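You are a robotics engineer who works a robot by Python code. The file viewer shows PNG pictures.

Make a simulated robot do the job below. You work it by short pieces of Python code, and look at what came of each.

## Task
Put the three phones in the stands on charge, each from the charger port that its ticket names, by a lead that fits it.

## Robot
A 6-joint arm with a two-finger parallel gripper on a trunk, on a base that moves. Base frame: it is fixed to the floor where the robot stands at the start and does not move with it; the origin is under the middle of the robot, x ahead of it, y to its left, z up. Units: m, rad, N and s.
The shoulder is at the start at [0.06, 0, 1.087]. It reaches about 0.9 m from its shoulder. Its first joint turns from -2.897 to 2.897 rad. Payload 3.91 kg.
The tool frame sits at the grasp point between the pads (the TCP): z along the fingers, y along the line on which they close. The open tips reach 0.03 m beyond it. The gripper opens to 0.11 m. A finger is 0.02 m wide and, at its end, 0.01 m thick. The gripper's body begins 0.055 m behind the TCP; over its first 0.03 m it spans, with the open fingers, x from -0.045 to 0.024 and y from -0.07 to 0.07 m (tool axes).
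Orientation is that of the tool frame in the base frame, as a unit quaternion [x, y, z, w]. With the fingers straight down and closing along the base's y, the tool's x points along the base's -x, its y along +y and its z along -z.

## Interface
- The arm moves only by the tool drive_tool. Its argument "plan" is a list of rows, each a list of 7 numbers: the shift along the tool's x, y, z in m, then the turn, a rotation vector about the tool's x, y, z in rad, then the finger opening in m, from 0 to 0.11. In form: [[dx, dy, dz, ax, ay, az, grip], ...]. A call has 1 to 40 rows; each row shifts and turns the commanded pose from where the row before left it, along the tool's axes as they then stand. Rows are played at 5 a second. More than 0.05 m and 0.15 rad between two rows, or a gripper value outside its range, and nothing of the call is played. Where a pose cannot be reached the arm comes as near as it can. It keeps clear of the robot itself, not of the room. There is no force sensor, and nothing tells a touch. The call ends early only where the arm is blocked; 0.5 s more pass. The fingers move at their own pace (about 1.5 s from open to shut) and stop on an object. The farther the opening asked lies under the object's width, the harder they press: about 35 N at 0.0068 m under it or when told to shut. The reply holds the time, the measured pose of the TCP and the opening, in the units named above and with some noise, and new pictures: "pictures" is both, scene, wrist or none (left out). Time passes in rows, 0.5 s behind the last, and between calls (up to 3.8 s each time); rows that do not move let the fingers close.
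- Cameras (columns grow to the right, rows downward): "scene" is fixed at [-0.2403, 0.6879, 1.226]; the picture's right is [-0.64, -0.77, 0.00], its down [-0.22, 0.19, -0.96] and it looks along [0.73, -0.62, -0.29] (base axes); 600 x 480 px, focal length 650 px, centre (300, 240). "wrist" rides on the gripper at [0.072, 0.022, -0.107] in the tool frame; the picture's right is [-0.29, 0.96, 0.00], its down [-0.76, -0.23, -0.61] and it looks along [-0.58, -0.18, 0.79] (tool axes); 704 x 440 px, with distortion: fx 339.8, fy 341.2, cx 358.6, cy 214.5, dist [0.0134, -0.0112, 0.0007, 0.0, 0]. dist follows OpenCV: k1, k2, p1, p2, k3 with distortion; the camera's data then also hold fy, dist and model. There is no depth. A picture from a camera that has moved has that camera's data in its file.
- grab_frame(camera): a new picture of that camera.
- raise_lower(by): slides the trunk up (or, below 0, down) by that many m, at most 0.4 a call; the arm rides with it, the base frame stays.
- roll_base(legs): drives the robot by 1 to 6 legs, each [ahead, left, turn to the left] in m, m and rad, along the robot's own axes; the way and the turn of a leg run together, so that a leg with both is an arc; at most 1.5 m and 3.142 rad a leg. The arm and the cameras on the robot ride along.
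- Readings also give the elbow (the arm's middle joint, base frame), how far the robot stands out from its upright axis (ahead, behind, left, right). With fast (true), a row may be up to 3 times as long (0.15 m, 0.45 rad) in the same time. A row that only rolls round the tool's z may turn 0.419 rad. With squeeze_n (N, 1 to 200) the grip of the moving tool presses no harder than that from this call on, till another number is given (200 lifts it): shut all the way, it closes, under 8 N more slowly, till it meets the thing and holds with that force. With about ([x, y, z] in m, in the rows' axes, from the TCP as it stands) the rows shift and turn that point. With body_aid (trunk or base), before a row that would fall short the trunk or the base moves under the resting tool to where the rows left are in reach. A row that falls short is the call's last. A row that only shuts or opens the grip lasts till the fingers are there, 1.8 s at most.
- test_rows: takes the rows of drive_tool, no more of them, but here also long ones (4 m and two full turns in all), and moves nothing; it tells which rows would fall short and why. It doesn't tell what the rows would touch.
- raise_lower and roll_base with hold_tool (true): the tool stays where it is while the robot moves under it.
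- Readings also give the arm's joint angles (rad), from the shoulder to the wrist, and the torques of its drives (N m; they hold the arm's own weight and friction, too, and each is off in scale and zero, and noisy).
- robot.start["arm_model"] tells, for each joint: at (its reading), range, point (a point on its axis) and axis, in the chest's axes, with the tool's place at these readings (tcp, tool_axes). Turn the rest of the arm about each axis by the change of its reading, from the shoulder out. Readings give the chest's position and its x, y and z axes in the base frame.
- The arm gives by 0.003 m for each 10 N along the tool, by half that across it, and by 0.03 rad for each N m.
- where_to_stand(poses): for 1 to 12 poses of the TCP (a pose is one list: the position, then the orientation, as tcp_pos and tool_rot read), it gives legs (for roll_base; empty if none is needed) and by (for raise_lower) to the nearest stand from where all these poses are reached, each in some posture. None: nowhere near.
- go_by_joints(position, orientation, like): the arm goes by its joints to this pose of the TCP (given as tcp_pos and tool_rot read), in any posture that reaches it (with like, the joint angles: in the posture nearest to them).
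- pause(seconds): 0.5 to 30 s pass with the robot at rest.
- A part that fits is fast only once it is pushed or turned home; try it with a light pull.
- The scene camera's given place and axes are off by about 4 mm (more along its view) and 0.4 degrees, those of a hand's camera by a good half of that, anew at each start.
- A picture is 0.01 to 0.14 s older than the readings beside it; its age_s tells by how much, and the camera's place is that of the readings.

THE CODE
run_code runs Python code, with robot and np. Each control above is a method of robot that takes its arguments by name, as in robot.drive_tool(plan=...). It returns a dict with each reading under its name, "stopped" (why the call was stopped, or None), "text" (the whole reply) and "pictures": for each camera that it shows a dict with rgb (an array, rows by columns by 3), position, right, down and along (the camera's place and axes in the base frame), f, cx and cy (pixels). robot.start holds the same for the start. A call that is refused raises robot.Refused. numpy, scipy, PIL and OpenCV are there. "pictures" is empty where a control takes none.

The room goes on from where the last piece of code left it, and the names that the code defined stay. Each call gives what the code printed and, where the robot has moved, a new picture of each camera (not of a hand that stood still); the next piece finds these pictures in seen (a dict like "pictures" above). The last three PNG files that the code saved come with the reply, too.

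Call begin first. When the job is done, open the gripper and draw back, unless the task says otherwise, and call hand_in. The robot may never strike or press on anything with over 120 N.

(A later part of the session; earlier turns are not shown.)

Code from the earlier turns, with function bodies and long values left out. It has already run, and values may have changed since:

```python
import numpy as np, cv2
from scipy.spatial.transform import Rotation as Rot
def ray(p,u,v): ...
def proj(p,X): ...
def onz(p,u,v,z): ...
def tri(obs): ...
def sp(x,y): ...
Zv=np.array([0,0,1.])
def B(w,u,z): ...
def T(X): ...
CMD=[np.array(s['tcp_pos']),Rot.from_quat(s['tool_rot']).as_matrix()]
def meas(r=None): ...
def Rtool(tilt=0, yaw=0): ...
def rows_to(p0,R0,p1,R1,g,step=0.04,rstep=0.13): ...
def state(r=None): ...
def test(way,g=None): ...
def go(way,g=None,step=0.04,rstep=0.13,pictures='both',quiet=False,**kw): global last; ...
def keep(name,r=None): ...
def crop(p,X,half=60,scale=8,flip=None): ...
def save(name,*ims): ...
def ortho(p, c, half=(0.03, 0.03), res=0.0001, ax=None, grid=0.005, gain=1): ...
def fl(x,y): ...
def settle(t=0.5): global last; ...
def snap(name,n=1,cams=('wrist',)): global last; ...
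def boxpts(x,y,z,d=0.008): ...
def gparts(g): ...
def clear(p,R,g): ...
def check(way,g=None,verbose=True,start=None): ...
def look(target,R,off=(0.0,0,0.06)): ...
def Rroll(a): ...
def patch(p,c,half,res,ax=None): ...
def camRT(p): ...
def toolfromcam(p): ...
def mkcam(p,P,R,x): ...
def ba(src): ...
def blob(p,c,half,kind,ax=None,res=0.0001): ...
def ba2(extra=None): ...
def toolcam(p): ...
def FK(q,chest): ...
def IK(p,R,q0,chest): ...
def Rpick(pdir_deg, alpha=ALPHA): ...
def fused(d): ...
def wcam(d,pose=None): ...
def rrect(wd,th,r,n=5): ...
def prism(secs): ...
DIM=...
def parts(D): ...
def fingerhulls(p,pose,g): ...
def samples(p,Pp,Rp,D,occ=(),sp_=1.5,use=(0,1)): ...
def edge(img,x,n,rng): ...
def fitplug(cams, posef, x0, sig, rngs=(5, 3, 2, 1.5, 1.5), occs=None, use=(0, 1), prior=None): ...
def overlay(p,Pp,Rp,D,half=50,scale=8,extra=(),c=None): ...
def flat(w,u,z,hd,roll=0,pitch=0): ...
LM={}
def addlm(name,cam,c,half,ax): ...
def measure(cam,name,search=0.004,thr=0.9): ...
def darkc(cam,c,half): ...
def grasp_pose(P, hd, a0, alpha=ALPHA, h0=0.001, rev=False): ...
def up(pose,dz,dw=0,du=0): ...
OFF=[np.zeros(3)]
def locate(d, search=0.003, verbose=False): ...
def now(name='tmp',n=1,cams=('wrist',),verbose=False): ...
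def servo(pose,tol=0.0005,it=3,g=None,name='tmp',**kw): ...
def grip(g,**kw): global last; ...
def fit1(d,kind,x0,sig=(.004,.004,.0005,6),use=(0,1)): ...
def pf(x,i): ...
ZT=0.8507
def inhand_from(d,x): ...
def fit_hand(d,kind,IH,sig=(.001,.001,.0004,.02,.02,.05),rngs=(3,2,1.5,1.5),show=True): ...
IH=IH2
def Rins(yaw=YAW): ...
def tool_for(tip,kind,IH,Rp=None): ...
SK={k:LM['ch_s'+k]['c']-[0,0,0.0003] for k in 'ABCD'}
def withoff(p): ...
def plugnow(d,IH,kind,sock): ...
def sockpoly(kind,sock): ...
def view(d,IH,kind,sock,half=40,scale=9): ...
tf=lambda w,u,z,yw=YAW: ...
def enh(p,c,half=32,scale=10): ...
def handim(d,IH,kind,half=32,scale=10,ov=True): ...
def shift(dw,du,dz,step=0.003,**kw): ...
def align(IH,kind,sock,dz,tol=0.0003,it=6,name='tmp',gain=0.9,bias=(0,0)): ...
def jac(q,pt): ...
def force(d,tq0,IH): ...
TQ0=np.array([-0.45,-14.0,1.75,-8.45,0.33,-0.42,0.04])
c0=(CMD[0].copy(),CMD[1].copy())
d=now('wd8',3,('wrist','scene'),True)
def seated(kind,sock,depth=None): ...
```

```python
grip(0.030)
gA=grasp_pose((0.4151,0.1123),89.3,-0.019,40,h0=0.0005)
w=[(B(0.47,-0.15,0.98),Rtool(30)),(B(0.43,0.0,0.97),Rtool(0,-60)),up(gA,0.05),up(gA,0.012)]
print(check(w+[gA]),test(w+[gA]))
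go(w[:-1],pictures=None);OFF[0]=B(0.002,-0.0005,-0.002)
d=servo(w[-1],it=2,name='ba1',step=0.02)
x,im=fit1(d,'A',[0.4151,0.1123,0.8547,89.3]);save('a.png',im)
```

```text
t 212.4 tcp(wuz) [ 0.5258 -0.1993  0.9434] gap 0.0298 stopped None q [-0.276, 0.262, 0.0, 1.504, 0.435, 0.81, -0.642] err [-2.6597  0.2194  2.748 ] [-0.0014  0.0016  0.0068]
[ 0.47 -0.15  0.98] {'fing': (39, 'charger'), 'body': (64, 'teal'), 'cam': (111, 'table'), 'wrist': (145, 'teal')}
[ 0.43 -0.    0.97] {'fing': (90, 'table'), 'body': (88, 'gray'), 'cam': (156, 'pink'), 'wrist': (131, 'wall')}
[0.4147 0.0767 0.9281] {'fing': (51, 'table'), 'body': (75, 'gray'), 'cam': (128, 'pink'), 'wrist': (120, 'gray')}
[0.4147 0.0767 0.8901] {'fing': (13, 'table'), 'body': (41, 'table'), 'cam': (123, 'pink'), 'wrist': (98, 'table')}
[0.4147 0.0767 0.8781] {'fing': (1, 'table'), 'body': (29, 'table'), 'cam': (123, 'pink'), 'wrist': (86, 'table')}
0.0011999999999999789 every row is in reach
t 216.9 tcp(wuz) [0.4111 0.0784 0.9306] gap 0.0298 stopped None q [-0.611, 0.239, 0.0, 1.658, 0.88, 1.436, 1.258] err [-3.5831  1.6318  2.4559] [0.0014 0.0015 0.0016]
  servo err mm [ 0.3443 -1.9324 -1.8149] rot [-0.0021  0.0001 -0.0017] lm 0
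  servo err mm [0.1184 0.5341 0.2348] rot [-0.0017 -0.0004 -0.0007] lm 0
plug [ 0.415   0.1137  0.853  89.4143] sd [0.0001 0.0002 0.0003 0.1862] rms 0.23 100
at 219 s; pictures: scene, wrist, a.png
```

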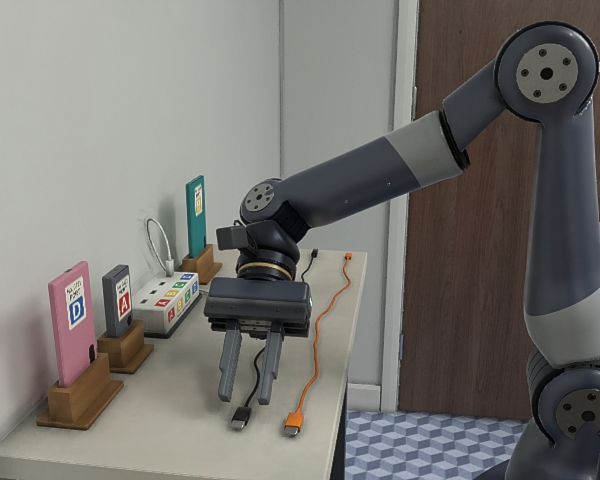

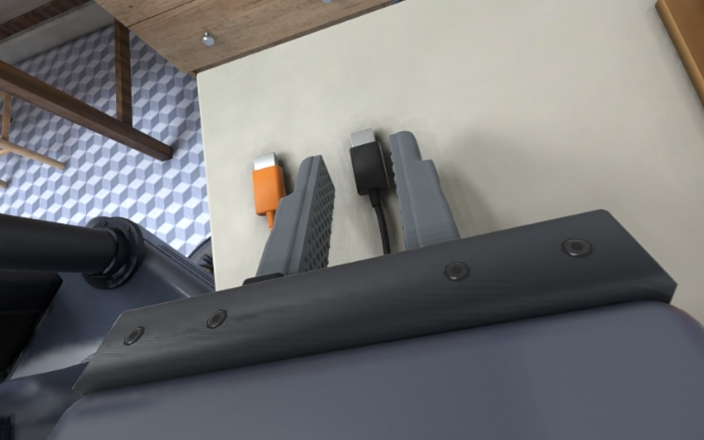

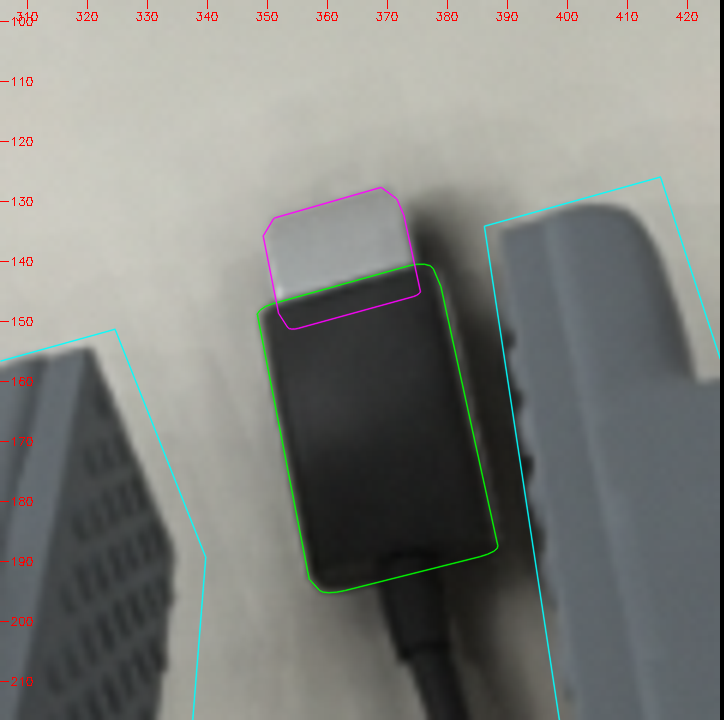

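```python
def lower_and_grip(gp,kind,x,name):
    zc=ZT+DIM[kind]['H']/2000+0.0002
    d=servo(gp,it=1,name=name+'a',step=0.005)
    e=gp[0]-d['true'][0]
    shift(*T(e)*[1,1,0]+[0,0,np.clip(T(e)[2]-0.0007,-0.0025,0.001)],step=0.002)
    d=now(name+'b');print('  tcp-target mm',T(d['true'][0]-gp[0])*1000,'cmd-true',T(CMD[0]-d['true'][0])*1000,d['tq'])
    x,im1=fit1(d,kind,[x[0],x[1],zc,x[3]],sig=(.003,.003,.00002,4))
    grip(0.0);d2=now(name+'c',2);print('  tcp-target mm',T(d2['true'][0]-gp[0])*1000,d2['gap'],d2['tq'])
    R=d2['true'][1];hd=np.degrees(np.arctan2(T(R[:,2])[1],T(R[:,2])[0]))
    x2,im2=fit1(d2,kind,[x[0],x[1],zc,(x[3]+x[3]+((hd-x[3]+180)%360-180))/2],sig=(.002,.002,.00002,2))
    return d2,x2,im1,im2
gA=grasp_pose((0.4151,0.1125),89.4,-0.019,40,h0=0.0005)
d,x,im1,im2=lower_and_grip(gA,'A',x,'ba2');save('a.png',im1,im2)
IH=list(inhand_from(d,x));print(IH)
c0=(CMD[0].copy(),CMD[1].copy())
go([up(c0,0.015)],step=0.005,pictures=None)
go([up(c0,0.06,0.0,-0.02)],step=0.02,pictures=None);d=now('ba4',2)
IH2,im=fit_hand(d,'A',IH,sig=(.001,.001,.00005,.01,.01,.04));save('b.png',im)
```

```text
servo err mm [ 0.9356 -0.2571 -0.0108] rot [-0.0007  0.0001 -0.0025] lm 0
  tcp-target mm [ 0.6284 -0.3053  0.6131] cmd-true [ 2.7699 -1.85   -4.9041] [-0.42, -11.32, 1.8, -6.67, 0.79, 0.52, 0.01]
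plug [ 0.4138  0.1131  0.8547 90.0613] sd [0.     0.     0.     0.1884] rms 0.28 110
t 222.7 tcp(wuz) [0.4153 0.076  0.8774] gap 0.0149 stopped None q [-0.609, 0.325, 0.0, 1.731, 0.899, 1.337, 1.131] err [-2.8525  1.2371  3.5469] [0.0042 0.0003 0.0026]
  tcp-target mm [ 0.2341 -0.5664 -0.2351] 0.0149 [-0.44, -11.11, 1.84, -6.73, 0.81, 0.53, 0.0]
plug [ 0.4142  0.1125  0.8547 89.6543] sd [0.0001 0.     0.     0.5154] rms 0.21 49
[array([ 0.0054, -0.001 ,  0.0426]), array([[ 0.6428, -0.0058,  0.766 ],
       [-0.0037, -1.    , -0.0044],
       [ 0.766 ,  0.    , -0.6428]])]
t 224.3 tcp(wuz) [0.4146 0.0758 0.8928] gap 0.0149 stopped None q [-0.606, 0.298, 0.0, 1.71, 0.89, 1.368, 1.168] err [-3.549   1.0503  3.9469] [-0.0007 -0.0002  0.0024]
t 225.9 tcp(wuz) [0.4141 0.0567 0.9376] gap 0.0149 stopped None q [-0.557, 0.25, 0.0, 1.625, 0.862, 1.492, 1.243] err [-4.0104  1.8887  3.7469] [ 0.0013 -0.0017  0.0024]
  inhand d(a,b,h)mm [ 0.0143 -0.1541 -0.0073] rot deg [ 0.2075 -0.0133 -0.3829] sd [0.0404 0.0446 0.0498] [0.5165 0.37   0.4184] rms 0.20 54
at 226 s; pictures: scene, wrist, a.png, b.png
```

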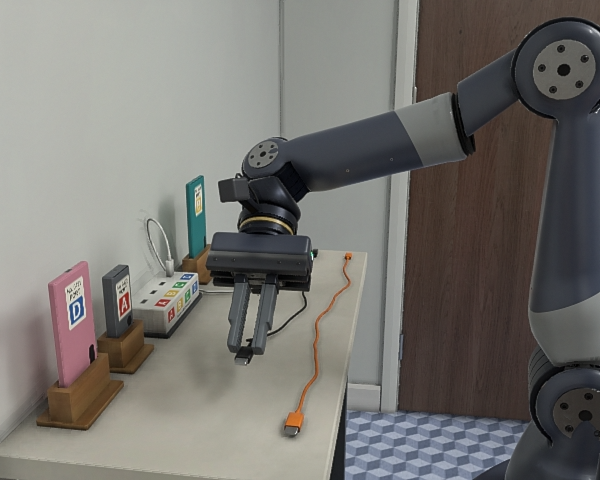

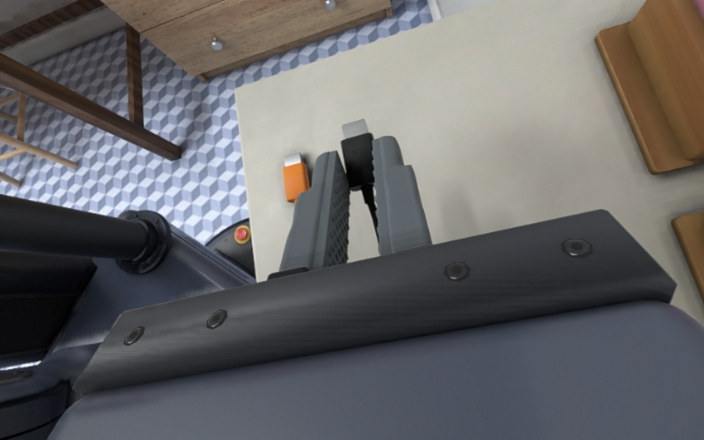

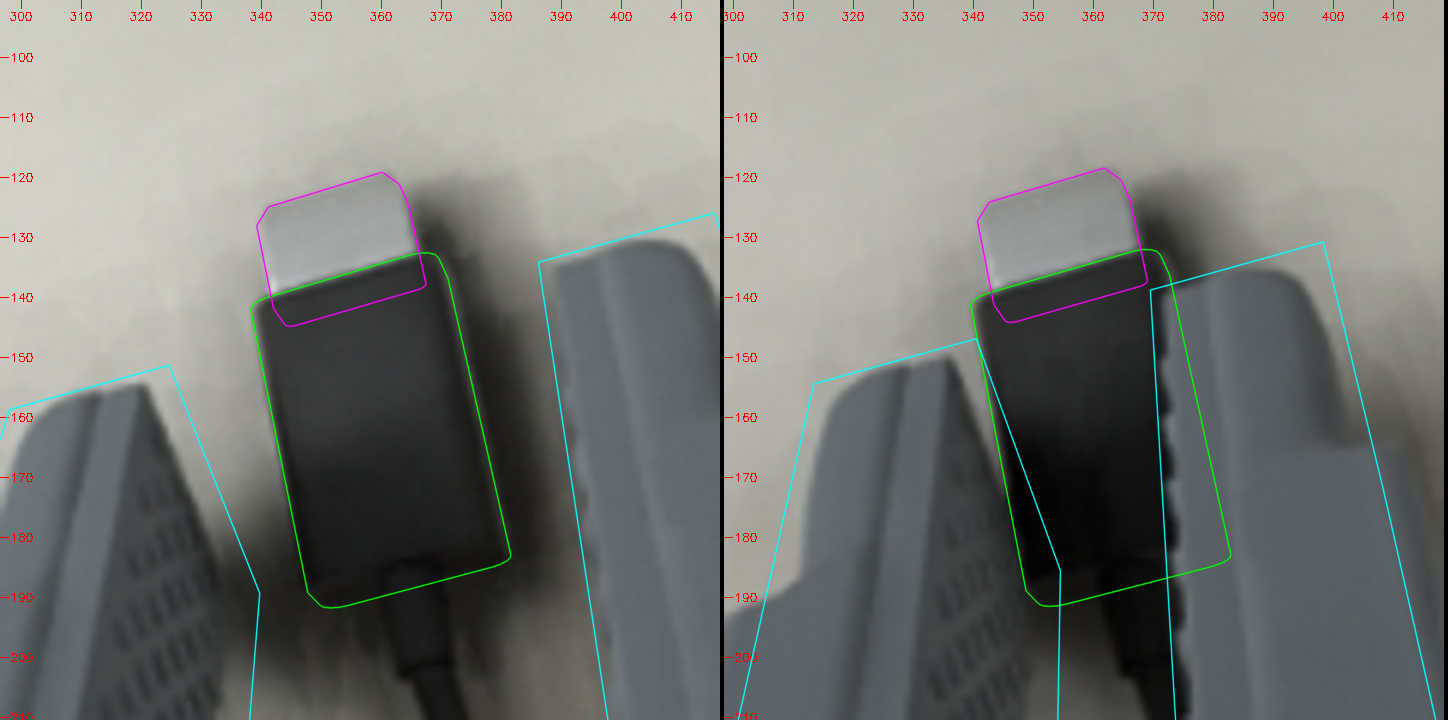

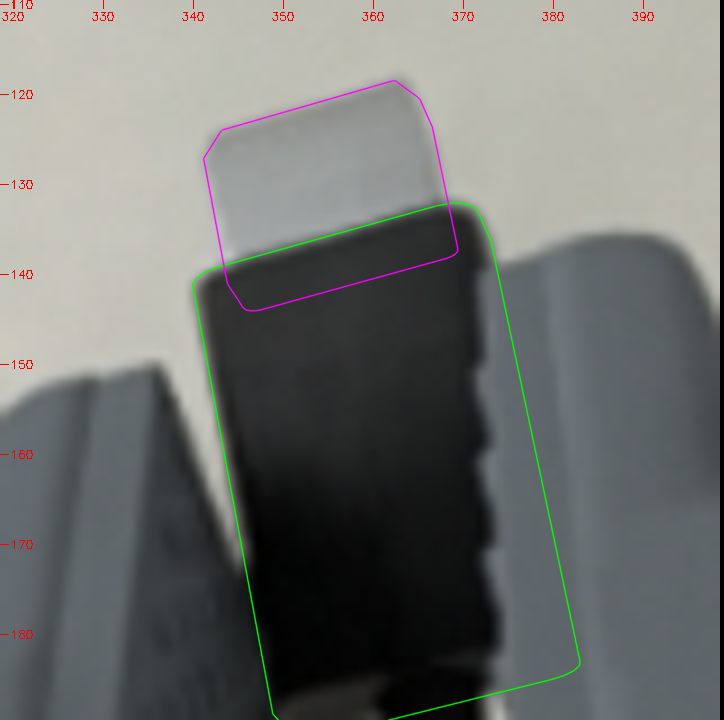

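```python
IH=IH2
tp=tool_for(SK['A']+[0,0,0.015],'A',IH)
w=[(B(0.43,0.05,0.97),Rpick(90,70)),(B(0.44,0.03,0.98),Rtool(0,-50)),(B(0.45,0.01,0.97),Rtool(30,-10)),(B(0.46,0.0,0.955),tp[1])]
print(check(w),test(w))
r=go(w,step=0.025,rstep=0.1)
```

```text
[0.43 0.05 0.97] {'fing': (63, 'table'), 'body': (84, 'gray'), 'cam': (129, 'pink'), 'wrist': (130, 'gray')}
[0.44 0.03 0.98] {'fing': (90, 'table'), 'body': (71, 'pink'), 'cam': (134, 'pink'), 'wrist': (118, 'wall')}
[0.45 0.01 0.97] {'fing': (89, 'table'), 'body': (74, 'pink'), 'cam': (150, 'table'), 'wrist': (127, 'wall')}
[0.46  0.    0.955] {'fing': (76, 'table'), 'body': (122, 'pink'), 'cam': (110, 'table'), 'wrist': (188, 'table')}
0.06255129062300668 every row is in reach
t 232.1 tcp(wuz) [0.4577 0.0011 0.9589] gap 0.0149 stopped None q [-0.866, -0.035, 0.0, 1.77, -0.147, 0.721, 0.229] err [-2.3268  1.1113  3.9   ] [-0.0034  0.0034  0.0012]
at 232 s; pictures: scene, wrist
```

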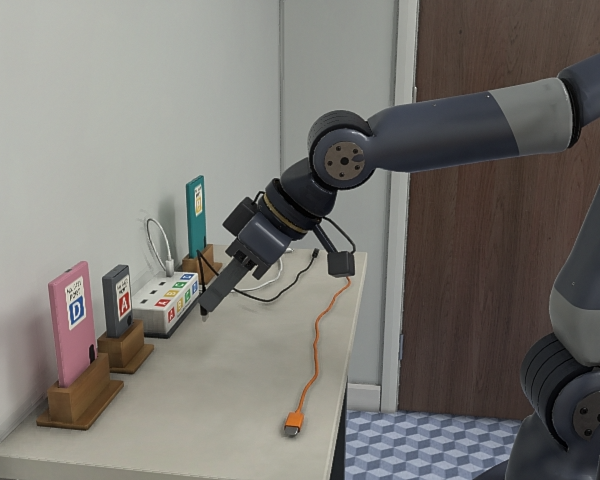

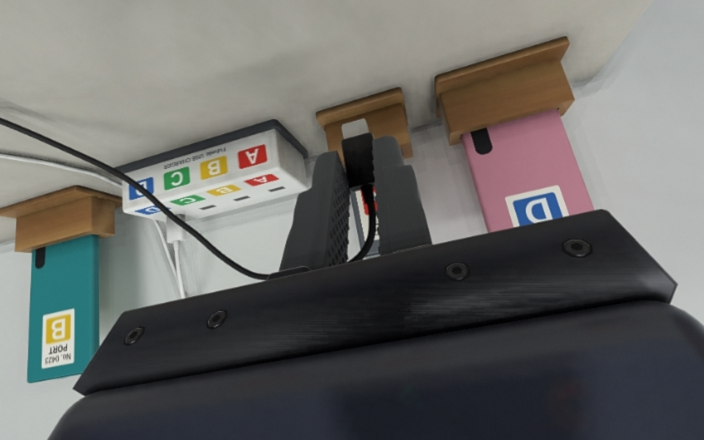

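```python
w=[(B(0.42,0.07,0.945),tp[1]),(B(0.42,0.16,0.945),tp[1])]
print(check(w),test(w))
r=go(w,step=0.015);a=r['pictures']
w=[(B(0.44,0.0,0.945),tp[1])]
r=go(w,step=0.015);save('a.png',a['scene']['rgb'],a['wrist']['rgb'])
```

```text
[0.42  0.07  0.945] {'fing': (66, 'table'), 'body': (121, 'table'), 'cam': (106, 'table'), 'wrist': (180, 'table')}
[0.42  0.16  0.945] {'fing': (66, 'table'), 'body': (121, 'table'), 'cam': (106, 'table'), 'wrist': (180, 'table')}
0.06556418887112592 every row is in reach
t 235.2 tcp(wuz) [0.4189 0.1609 0.9486] gap 0.0149 stopped None q [-1.415, 0.058, 0.0, 1.714, -0.562, 0.888, 0.958] err [-1.1428  0.8669  3.6   ] [-0.0008  0.0045  0.0029]
t 237.9 tcp(wuz) [0.4388 0.0009 0.948 ] gap 0.0149 stopped None q [-0.876, -0.08, 0.0, 1.84, -0.162, 0.7, 0.251] err [-1.1605  0.8854  3.    ] [-0.0008  0.0045  0.0029]
at 238 s; pictures: scene, wrist, a.png
```

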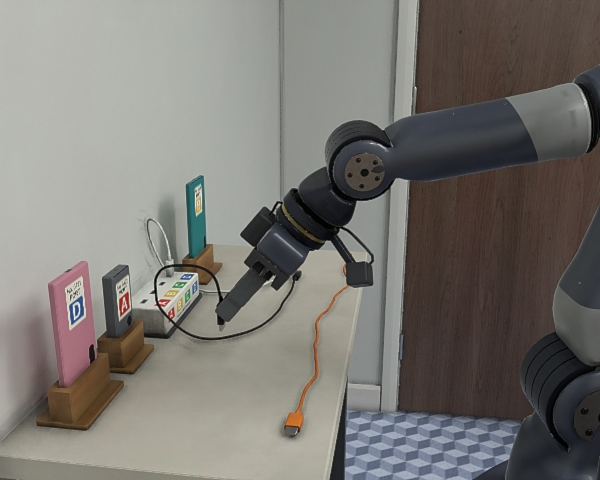

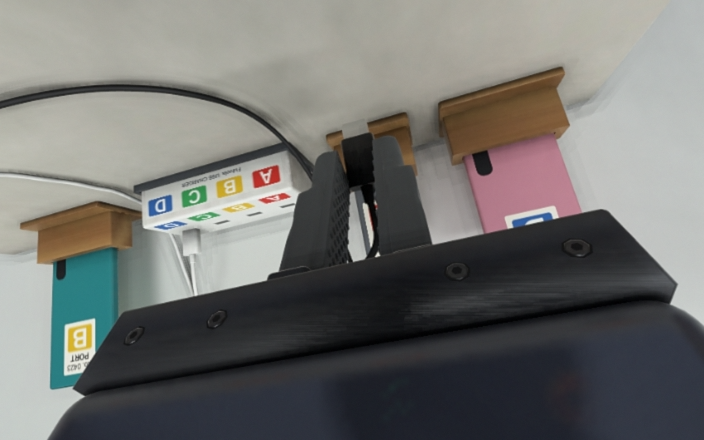

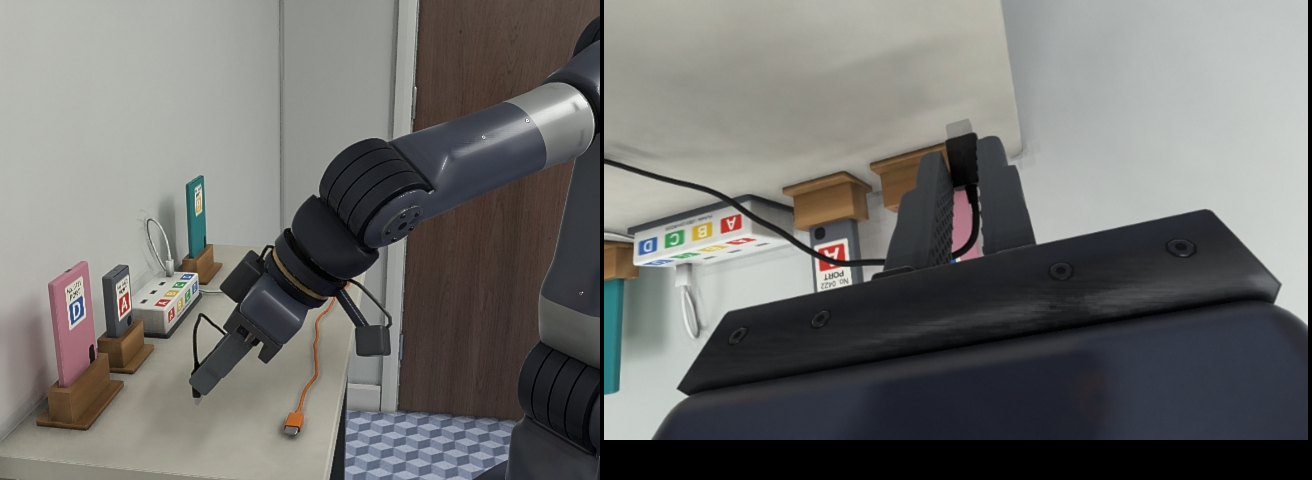

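```python
w=[(B(0.46,-0.06,0.955),tp[1]),(B(0.49,-0.085,0.96),tp[1])]
print(check(w));r=go(w,step=0.012)
save('a.png',crop(r['pictures']['scene'],(200,290),(120,100),4))
```

```text
[ 0.46  -0.06   0.955] {'fing': (68, 'table'), 'body': (124, 'table'), 'cam': (103, 'table'), 'wrist': (180, 'table')}
[ 0.49  -0.085  0.96 ] {'fing': (65, 'charger'), 'body': (112, 'gray'), 'cam': (113, 'table'), 'wrist': (190, 'table')}
0.06520202067569868
t 240.4 tcp(wuz) [ 0.4877 -0.0838  0.9634] gap 0.0149 stopped None q [-0.583, 0.044, 0.0, 1.686, 0.129, 0.719, -0.195] err [-2.3175  1.1796  3.4   ] [-0.0052 -0.0038  0.0011]
at 240 s; pictures: scene, wrist, a.png
```

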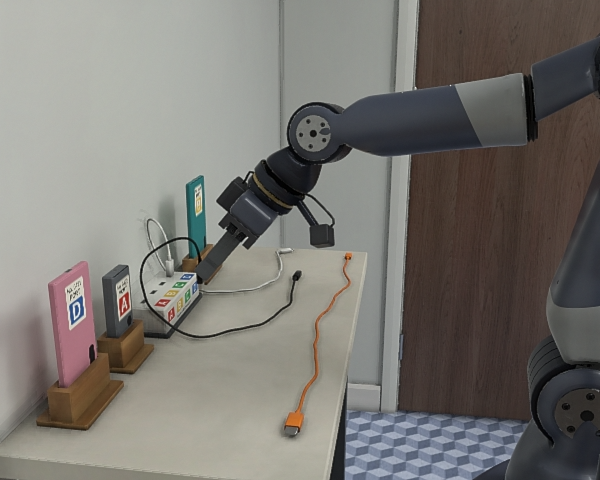

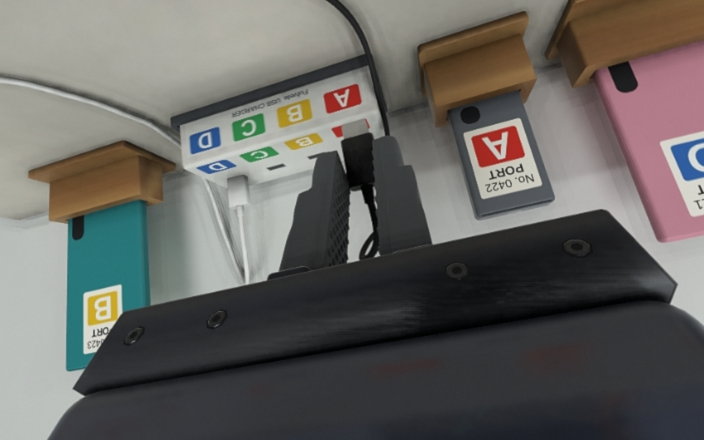

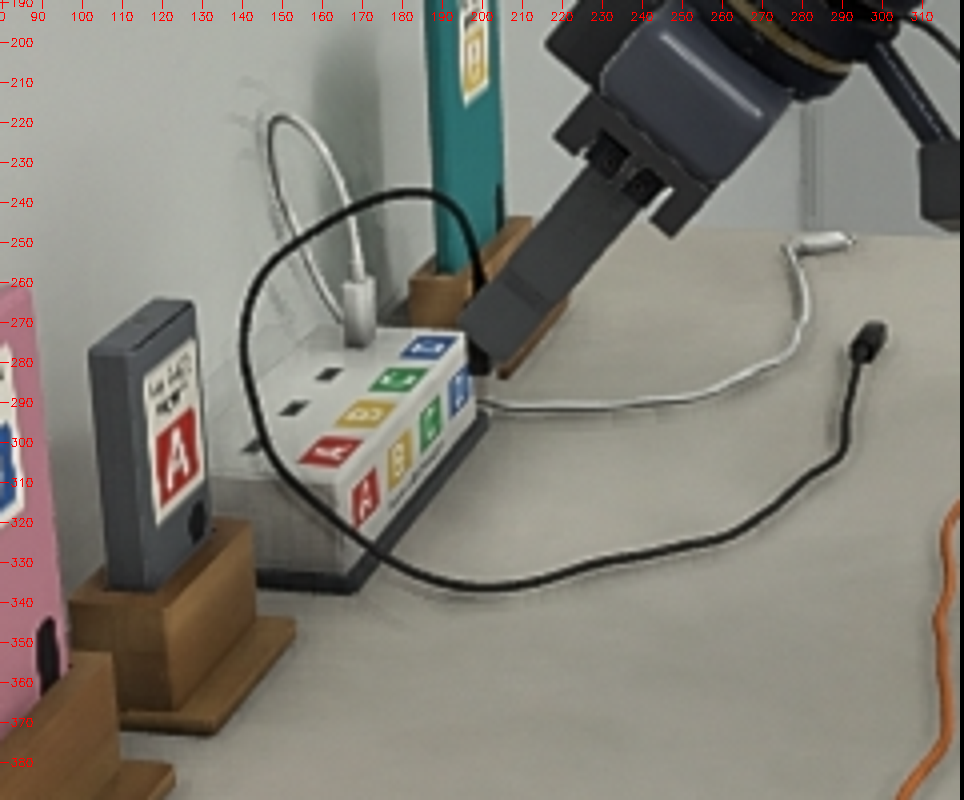

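```python
OFF[0]=B(0.0024,-0.0005,-0.0027)
w=[withoff(tool_for(SK['A']+[-0.04,-0.012,0.018],'A',IH)),withoff(tool_for(SK['A']+[0,-0.012,0.012],'A',IH)),withoff(tool_for(SK['A']+[0,0,0.008],'A',IH))]
print(check(w));r=go(w,step=0.01)
d=now('bA1',2,('wrist','scene'),True)
save('b.png',view(d,IH,'A',SK['A']),crop(d['scene'],(160,280),60,6))
```

```text
[ 0.5344 -0.1073  0.9512] {'fing': (32, 'charger'), 'body': (72, 'gray'), 'cam': (106, 'table'), 'wrist': (157, 'wall')}
[ 0.5744 -0.1073  0.9452] {'fing': (25, 'charger'), 'body': (42, 'gray'), 'cam': (100, 'table'), 'wrist': (117, 'wall')}
[ 0.5744 -0.0953  0.9412] {'fing': (21, 'charger'), 'body': (39, 'gray'), 'cam': (96, 'table'), 'wrist': (117, 'wall')}
0.020724570083903826
t 243.3 tcp(wuz) [ 0.5729 -0.0941  0.945 ] gap 0.0149 stopped None q [-0.585, 0.29, 0.0, 1.477, 0.133, 0.682, -0.199] err [-1.5537  1.2358  3.8396] [-0.0052 -0.0038  0.0011]
  locate 16 rms 0.083 corr mm [ 0.0176 -0.2347 -0.7287]
  tip-socket mm [1.7349 0.436  8.7642] tilt deg(w,u,z) [ 0.2169 -0.2246  0.1659] lm 16 cmd-true [ 0.8445 -0.6982 -3.3768] tq [-0.33, -12.33, 1.56, -8.52, 0.1, -0.54, 0.03]
at 244 s; pictures: scene, wrist, b.png
```

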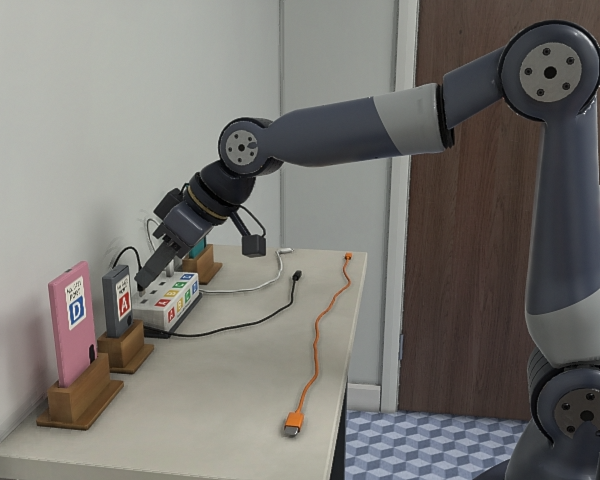

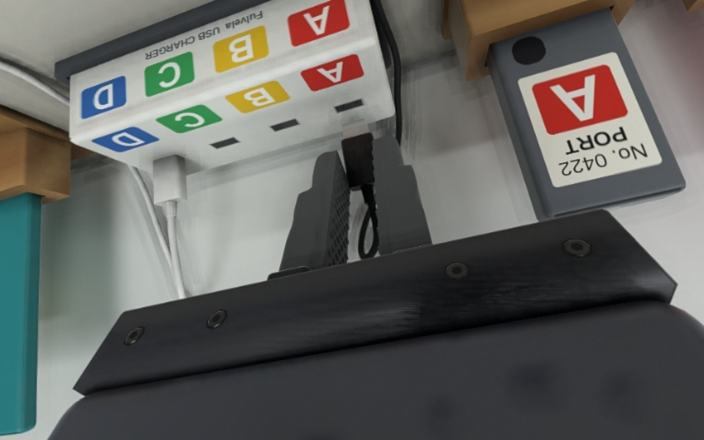

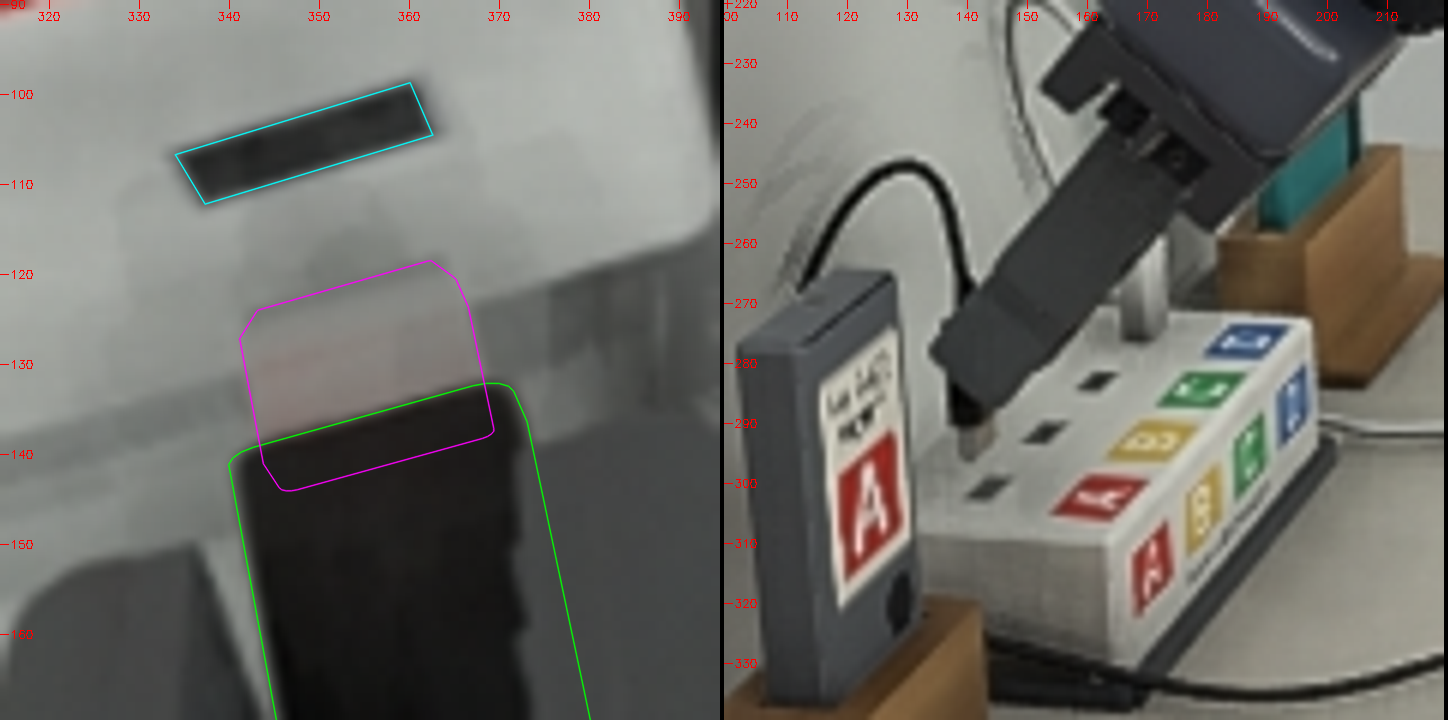

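```python
LMALL=dict(LM)
def uselm(prefix=None):
    global LM
    LM={k:v for k,v in LMALL.items() if prefix is None or k.startswith(prefix)}
def descend(IH,kind,sock,heights,bias=(0.0003,0),gain=0.8,name='tmp'):
    d=now(name);e,_,_=plugnow(d,IH,kind,sock)
    for h in heights:
        shift(-(e[0]-bias[0])*gain,-(e[1]-bias[1])*gain,h-e[2],step=0.0015)
        d=now(name);e,_,_=plugnow(d,IH,kind,sock)
    return d,e
uselm('ch_')
d,e=descend(IH,'A',SK['A'],[0.006,0.0042,0.0026,0.0012])
TQ0=np.array(d['tq'])
d=now('bA2',2,('wrist','scene'),True)
save('b.png',view(d,IH,'A',SK['A']),crop(d['scene'],(145,292),30,12))
```

```text
tip-socket mm [1.9256 0.2843 8.6392] tilt deg(w,u,z) [ 0.2549 -0.1321  0.1062] lm 10 cmd-true [ 0.5801 -0.5409 -3.2902] tq [-0.57, -12.3, 1.53, -8.6, 0.11, -0.57, 0.03]
  tip-socket mm [0.138  0.6663 5.6944] tilt deg(w,u,z) [ 0.2384 -0.1256  0.0849] lm 11 cmd-true [ 1.0617 -1.1721 -2.987 ] tq [-0.29, -12.42, 1.74, -8.58, 0.13, -0.58, 0.03]
  tip-socket mm [-0.0036 -0.731   4.3926] tilt deg(w,u,z) [ 0.2688 -0.1069  0.1212] lm 11 cmd-true [ 1.3189 -0.2692 -3.1876] tq [-0.51, -12.57, 1.61, -8.54, 0.1, -0.58, 0.04]
  tip-socket mm [ 0.7965 -0.1384  2.0268] tilt deg(w,u,z) [ 0.2322 -0.1167  0.08  ] lm 10 cmd-true [ 0.7686 -0.3224 -2.6099] tq [-0.42, -12.38, 1.99, -8.72, 0.11, -0.57, 0.03]
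  tip-socket mm [0.6196 0.1043 1.3674] tilt deg(w,u,z) [ 0.2328 -0.1301  0.0762] lm 10 cmd-true [ 0.5587 -0.4554 -2.7718] tq [-0.34, -12.46, 1.72, -8.66, 0.13, -0.58, 0.06]
  locate 10 rms 0.027 corr mm [ 0.1524 -0.3301 -0.0365]
  tip-socket mm [0.6429 0.084  1.3866] tilt deg(w,u,z) [ 0.2325 -0.1323  0.0739] lm 10 cmd-true [ 0.5371 -0.4363 -2.7901] tq [-0.43, -12.5, 1.76, -8.47, 0.14, -0.59, 0.04]
at 249 s; pictures: scene, wrist, b.png
```

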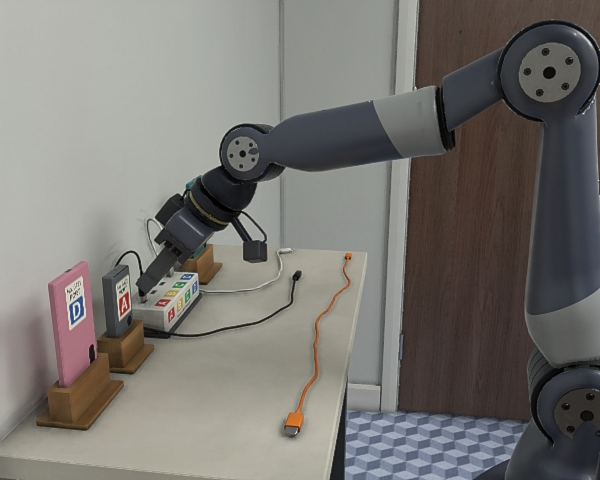

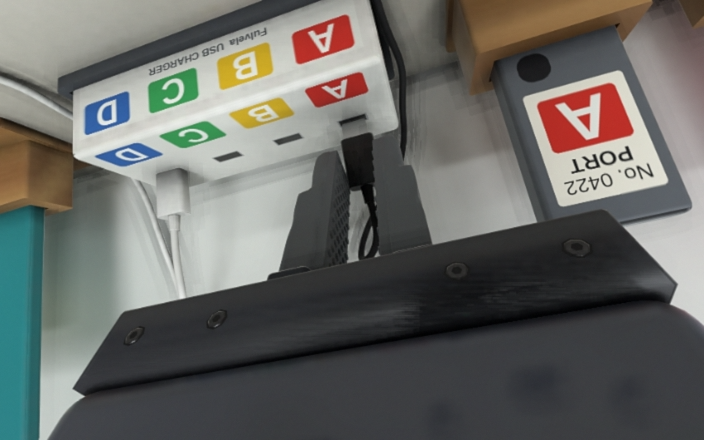

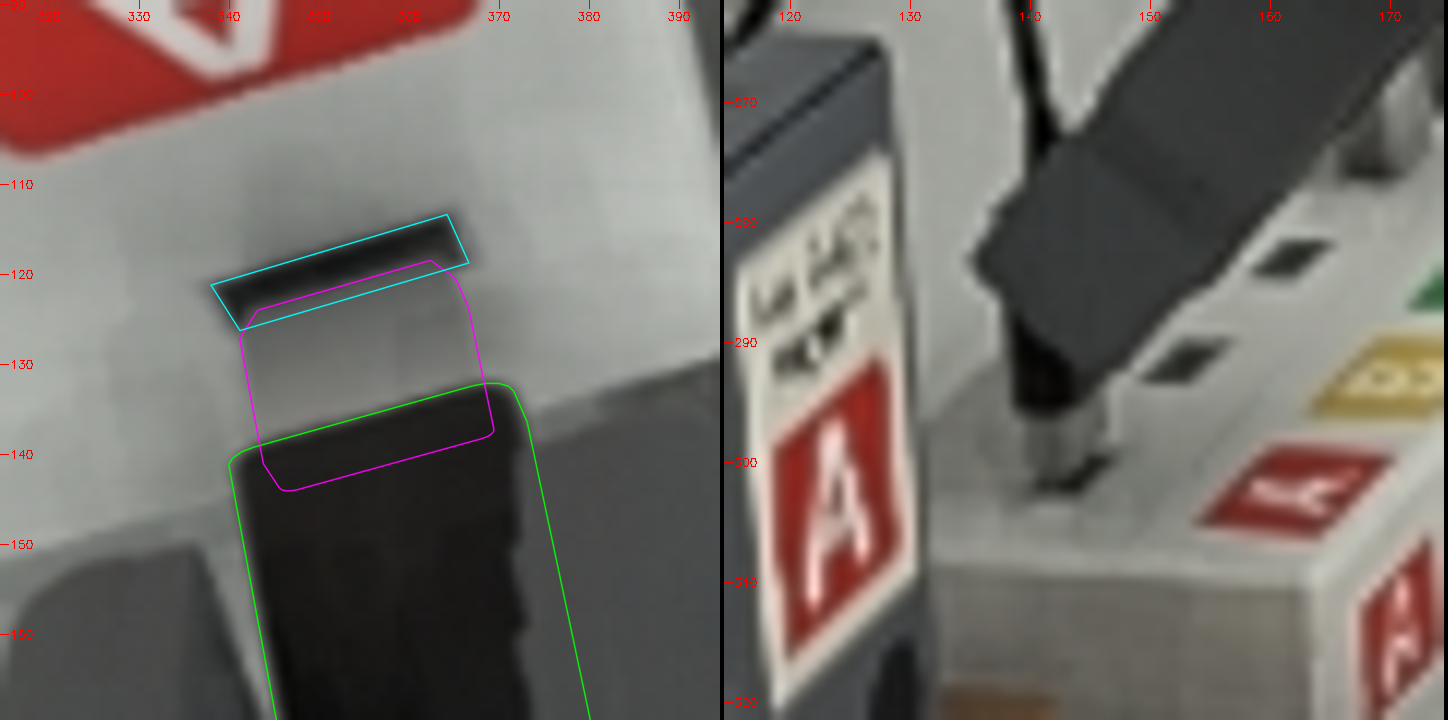

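```python
def push(IH,kind,sock,first=(0,0),dz=0.002,fmax=18,n=14,name='tmp',stall=None):
    tl=DIM[kind]['tl']/1000;prev=None
    for i in range(n):
        shift(*(first if i==0 else (0,0)),-dz,step=0.001);d=now(name)
        P,R=d['true'];tip=T(P+R@(IH[0]+IH[1][:,0]*tl));e=tip-sock;F=force(d,TQ0,IH)
        print('  e mm',np.round(e*1000,2),'F',np.round(F,1),'tilt',np.round(np.degrees(T(Rot.from_matrix(R@IH[1]@Rins().T).as_rotvec())),2),'lm',d['nlm'])
        if F[2]>fmax or (e[2]<-tl+0.0005 and prev is not None and abs(prev-e[2])<0.0003): break
        if e[2]>-0.001 and F[2]>5: print('not entering');break
        prev=e[2]
    return d,e,F
d,e,F=push(IH,'A',SK['A'],first=(-0.0006,0))
d=now('bA3',2,('wrist','scene'),True)
save('b.png',view(d,IH,'A',SK['A']),crop(d['scene'],(145,292),30,12))
```

```text
e mm [ 0.56 -0.22 -0.19] F [ 0.6 -0.4  1. ] tilt [ 0.2  -0.21  0.06] lm 10
  e mm [ 0.55  0.01 -0.67] F [ 1.1 -0.6  1.8] tilt [ 0.19 -0.25  0.06] lm 10
  e mm [ 0.57  0.15 -2.25] F [ 2.8 -0.2  4.7] tilt [ 0.03 -0.4   0.  ] lm 10
  e mm [ 0.46  0.17 -2.89] F [ 0.4 -0.9  5.7] tilt [ 0.02 -0.33  0.05] lm 10
  e mm [ 0.53  0.06 -3.67] F [ 0.3 -0.7  8.5] tilt [-0.   -0.57  0.01] lm 10
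  e mm [ 0.58  0.04 -4.39] F [-1.8 -1.  10.5] tilt [-0.04 -0.55 -0.02] lm 10
  e mm [ 0.54  0.06 -4.8 ] F [-0.5 -0.7 12.1] tilt [-0.01 -0.8  -0.01] lm 10
  e mm [ 0.51  0.07 -8.57] F [ 0.4 -0.6  9.8] tilt [ 0.03 -0.68  0.01] lm 10
  e mm [ 0.56  0.06 -9.06] F [ 0.6 -0.7 13.2] tilt [-0.   -0.91 -0.01] lm 10
  e mm [ 0.54  0.07 -9.08] F [ 0.4 -0.5 14.8] tilt [-0.01 -1.04 -0.  ] lm 10
  locate 10 rms 0.056 corr mm [-0.0672 -0.3201 -0.038 ]
  tip-socket mm [ 0.5336  0.0761 -9.0776] tilt deg(w,u,z) [-0.0082 -1.0369 -0.0014] lm 10 cmd-true [  0.7521  -0.6481 -11.9476] tq [-0.81, -4.3, 1.78, -1.45, -0.11, 1.71, 0.07]
at 263 s; pictures: scene, wrist, b.png
```

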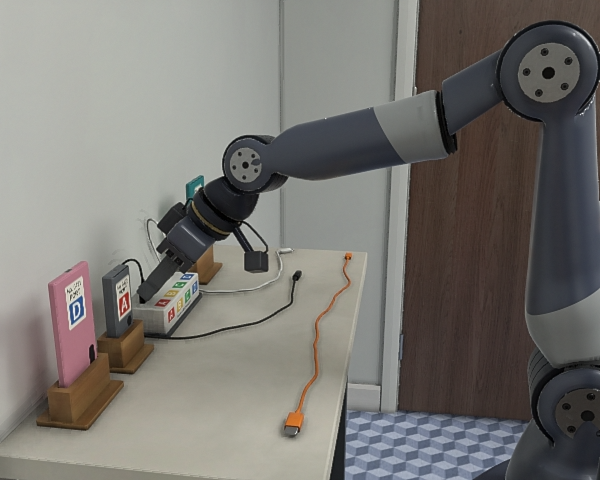

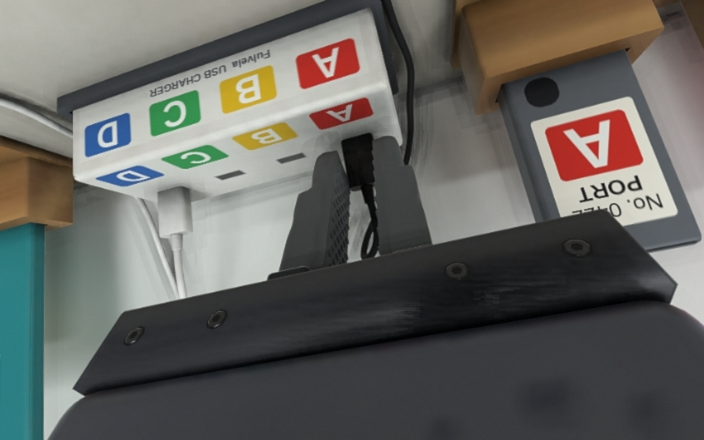

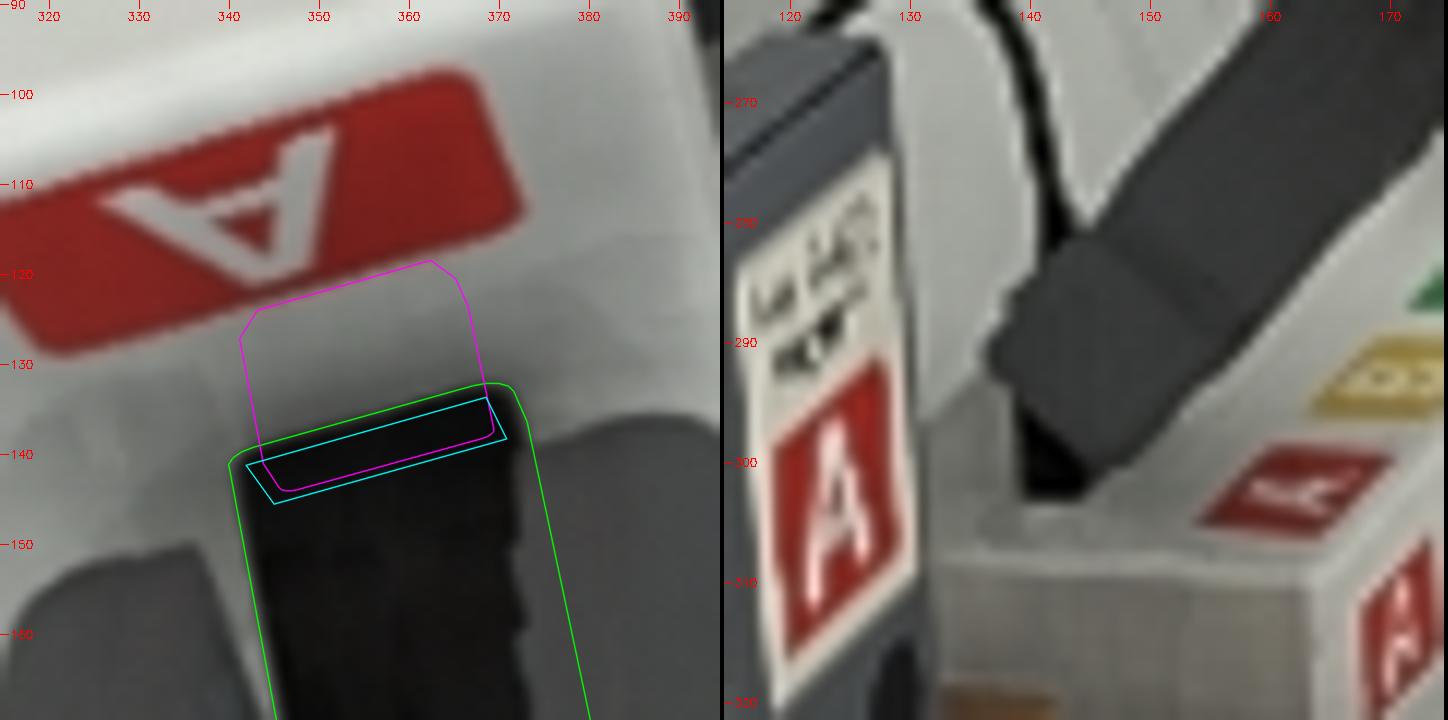

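```python
def rep(IH,kind,sock):
    d=now('tmp');P,R=d['true'];e=T(P+R@(IH[0]+IH[1][:,0]*DIM[kind]['tl']/1000))-sock;F=force(d,TQ0,IH);print('  e mm',np.round(e*1000,2),'F',np.round(F,1));return e,F
def finish(IH,kind,sock,F,g=0.026,pull=3,press=8):
    k=0.00062
    shift(0,0,(F[2]+pull)*k,step=0.0015);e,F=rep(IH,kind,sock)
    shift(0,0,(F[2]-press)*k,step=0.0015);e,F=rep(IH,kind,sock)
    shift(0,0,(F[2]-1)*k,step=0.0015);e,F=rep(IH,kind,sock)
    grip(g)
    c0=(CMD[0].copy(),CMD[1].copy())
    go([(c0[0]-c0[1][:,2]*0.012+B(-0.008,0,0),c0[1]),(c0[0]-c0[1][:,2]*0.025+B(-0.03,0,0),c0[1])],step=0.008,pictures=None)
    d=now('fin',3,('wrist','scene'),True)
    save('a.png',overlay(d['cam'],*seated(kind,sock),DIM[kind],half=45,scale=8),crop(d['cam'],proj(d['cam'],B(*sock)+Zv*0.006),45,8))
finish(IH,'A',SK['A'],F)
```

```text
e mm [ 0.37  0.01 -8.6 ] F [ 0.8 -0.9 -3.7]
  e mm [ 0.62  0.02 -9.1 ] F [-1.7 -0.6  7.4]
  e mm [ 0.56  0.02 -9.1 ] F [ 0.9 -0.5  2. ]
t 268.7 tcp(wuz) [ 0.5709 -0.0936  0.9267] gap 0.0257 stopped None q [-0.585, 0.3, 0.0, 1.517, 0.136, 0.634, -0.209] err [-1.5747  1.8126  4.5636] [-0.0015 -0.0003  0.0024]
t 270.4 tcp(wuz) [ 0.5258 -0.0932  0.9469] gap 0.0257 stopped None q [-0.567, 0.162, 0.0, 1.616, 0.147, 0.674, -0.227] err [-0.6647  2.0179  5.6166] [-0.0024 -0.0007  0.    ]
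  locate 9 rms 0.033 corr mm [-0.8751 -1.5006 -0.0218]
at 271 s; pictures: scene, wrist, a.png
```

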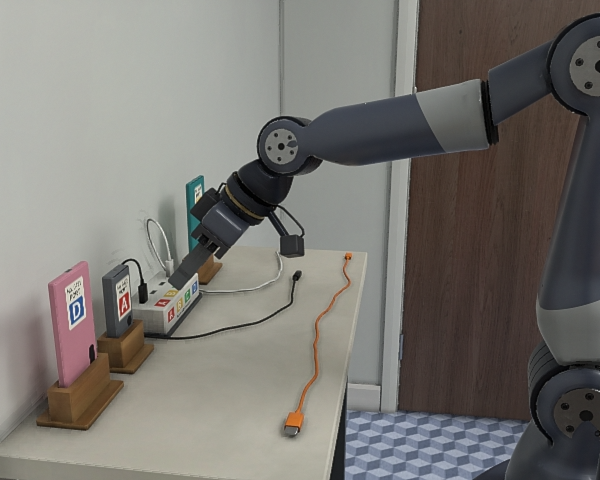

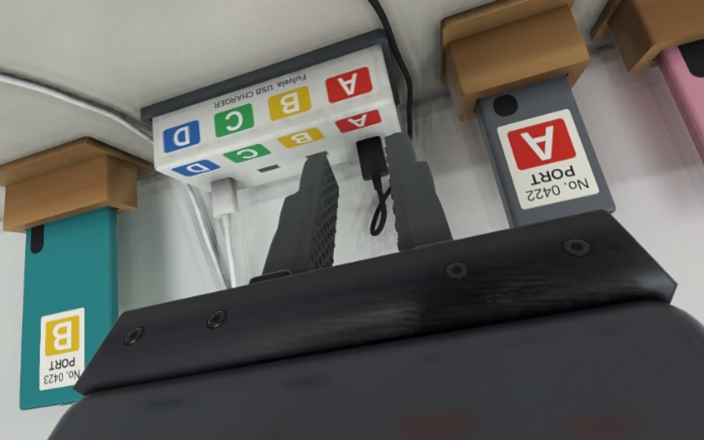

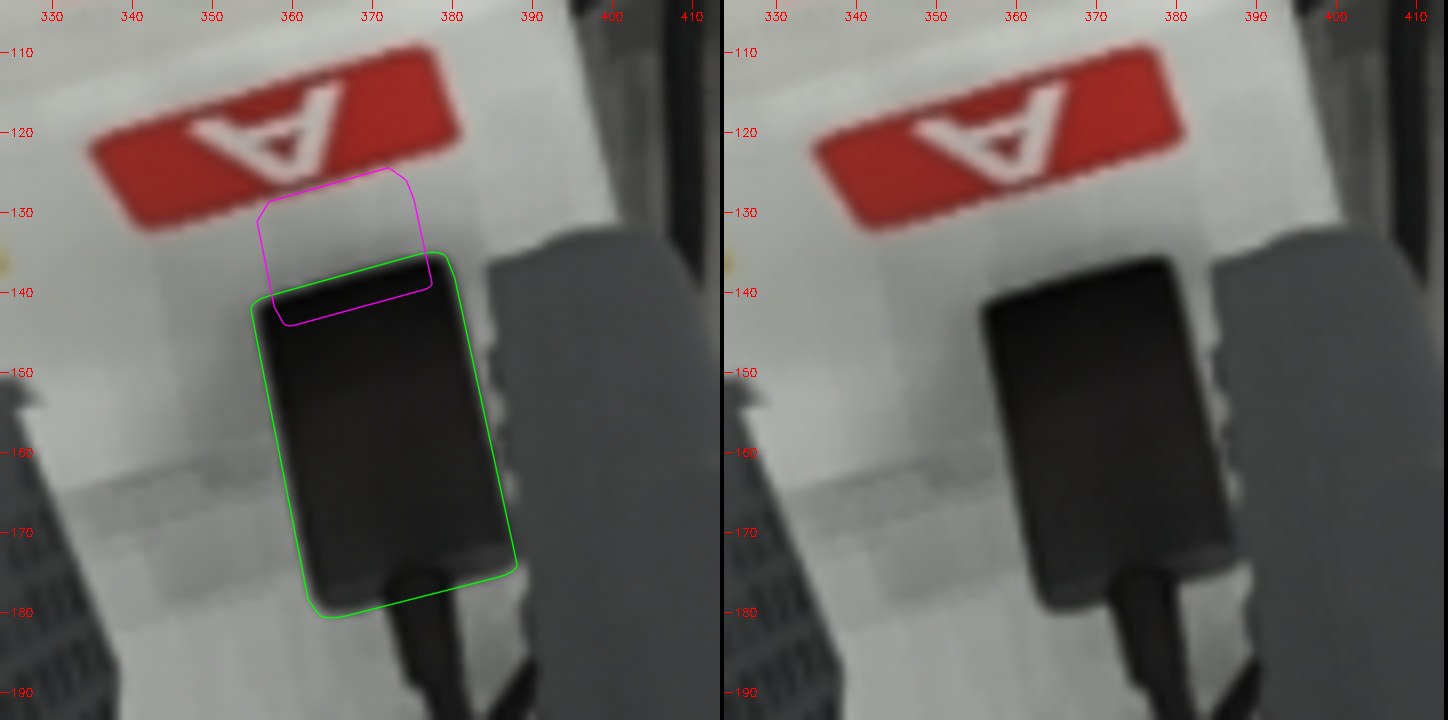

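```python
uselm();grip(0.030)
gA=grasp_pose((0.3603,0.1151),88.5,-0.019,40,h0=0.0005)
w=[(B(0.46,-0.08,0.98),Rtool(30)),(B(0.39,0.02,0.97),Rtool(0,-60)),up(gA,0.05),up(gA,0.012)]
print(check(w+[gA]),test(w+[gA]))
go(w[:-1],pictures=None);OFF[0]=B(0.002,-0.0015,-0.003)
d=servo(w[-1],it=2,name='oa1',step=0.02)
x,im=fit1(d,'A',[0.3603,0.1151,0.8547,88.5],sig=(.004,.004,.00002,6));save('a.png',im)
```

```text
t 271.6 tcp(wuz) [ 0.526  -0.0937  0.9466] gap 0.03 stopped None q [-0.567, 0.162, 0.0, 1.616, 0.147, 0.675, -0.227] err [-0.4871  1.4626  5.3166] [0.0003 0.0003 0.0018]
[ 0.46 -0.08  0.98] {'fing': (42, 'charger'), 'body': (85, 'gray'), 'cam': (109, 'table'), 'wrist': (173, 'wall')}
[0.39 0.02 0.97] {'fing': (90, 'table'), 'body': (116, 'pink'), 'cam': (165, 'table'), 'wrist': (171, 'wall')}
[0.3594 0.0796 0.9281] {'fing': (51, 'table'), 'body': (79, 'table'), 'cam': (181, 'pink'), 'wrist': (136, 'table')}
[0.3594 0.0796 0.8901] {'fing': (13, 'table'), 'body': (41, 'table'), 'cam': (147, 'table'), 'wrist': (98, 'table')}
[0.3594 0.0796 0.8781] {'fing': (1, 'table'), 'body': (29, 'table'), 'cam': (135, 'table'), 'wrist': (86, 'table')}
0.0011999999999999789 every row is in reach
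t 275.7 tcp(wuz) [0.359  0.0794 0.9336] gap 0.03 stopped None q [-0.597, 0.093, 0.0, 1.813, 0.881, 1.428, 1.253] err [-0.3631 -0.1521  5.4559] [-0.0016  0.0014  0.001 ]
  servo err mm [-2.1    -0.0582 -3.5953] rot [ 0.0018  0.0013 -0.0004] lm 0
  servo err mm [1.1114 0.4613 0.072 ] rot [ 0.0006  0.0006 -0.0001] lm 0
plug [ 0.3594  0.1153  0.8547 89.3123] sd [0.     0.     0.     0.1989] rms 0.24 101
at 278 s; pictures: scene, wrist, a.png
```

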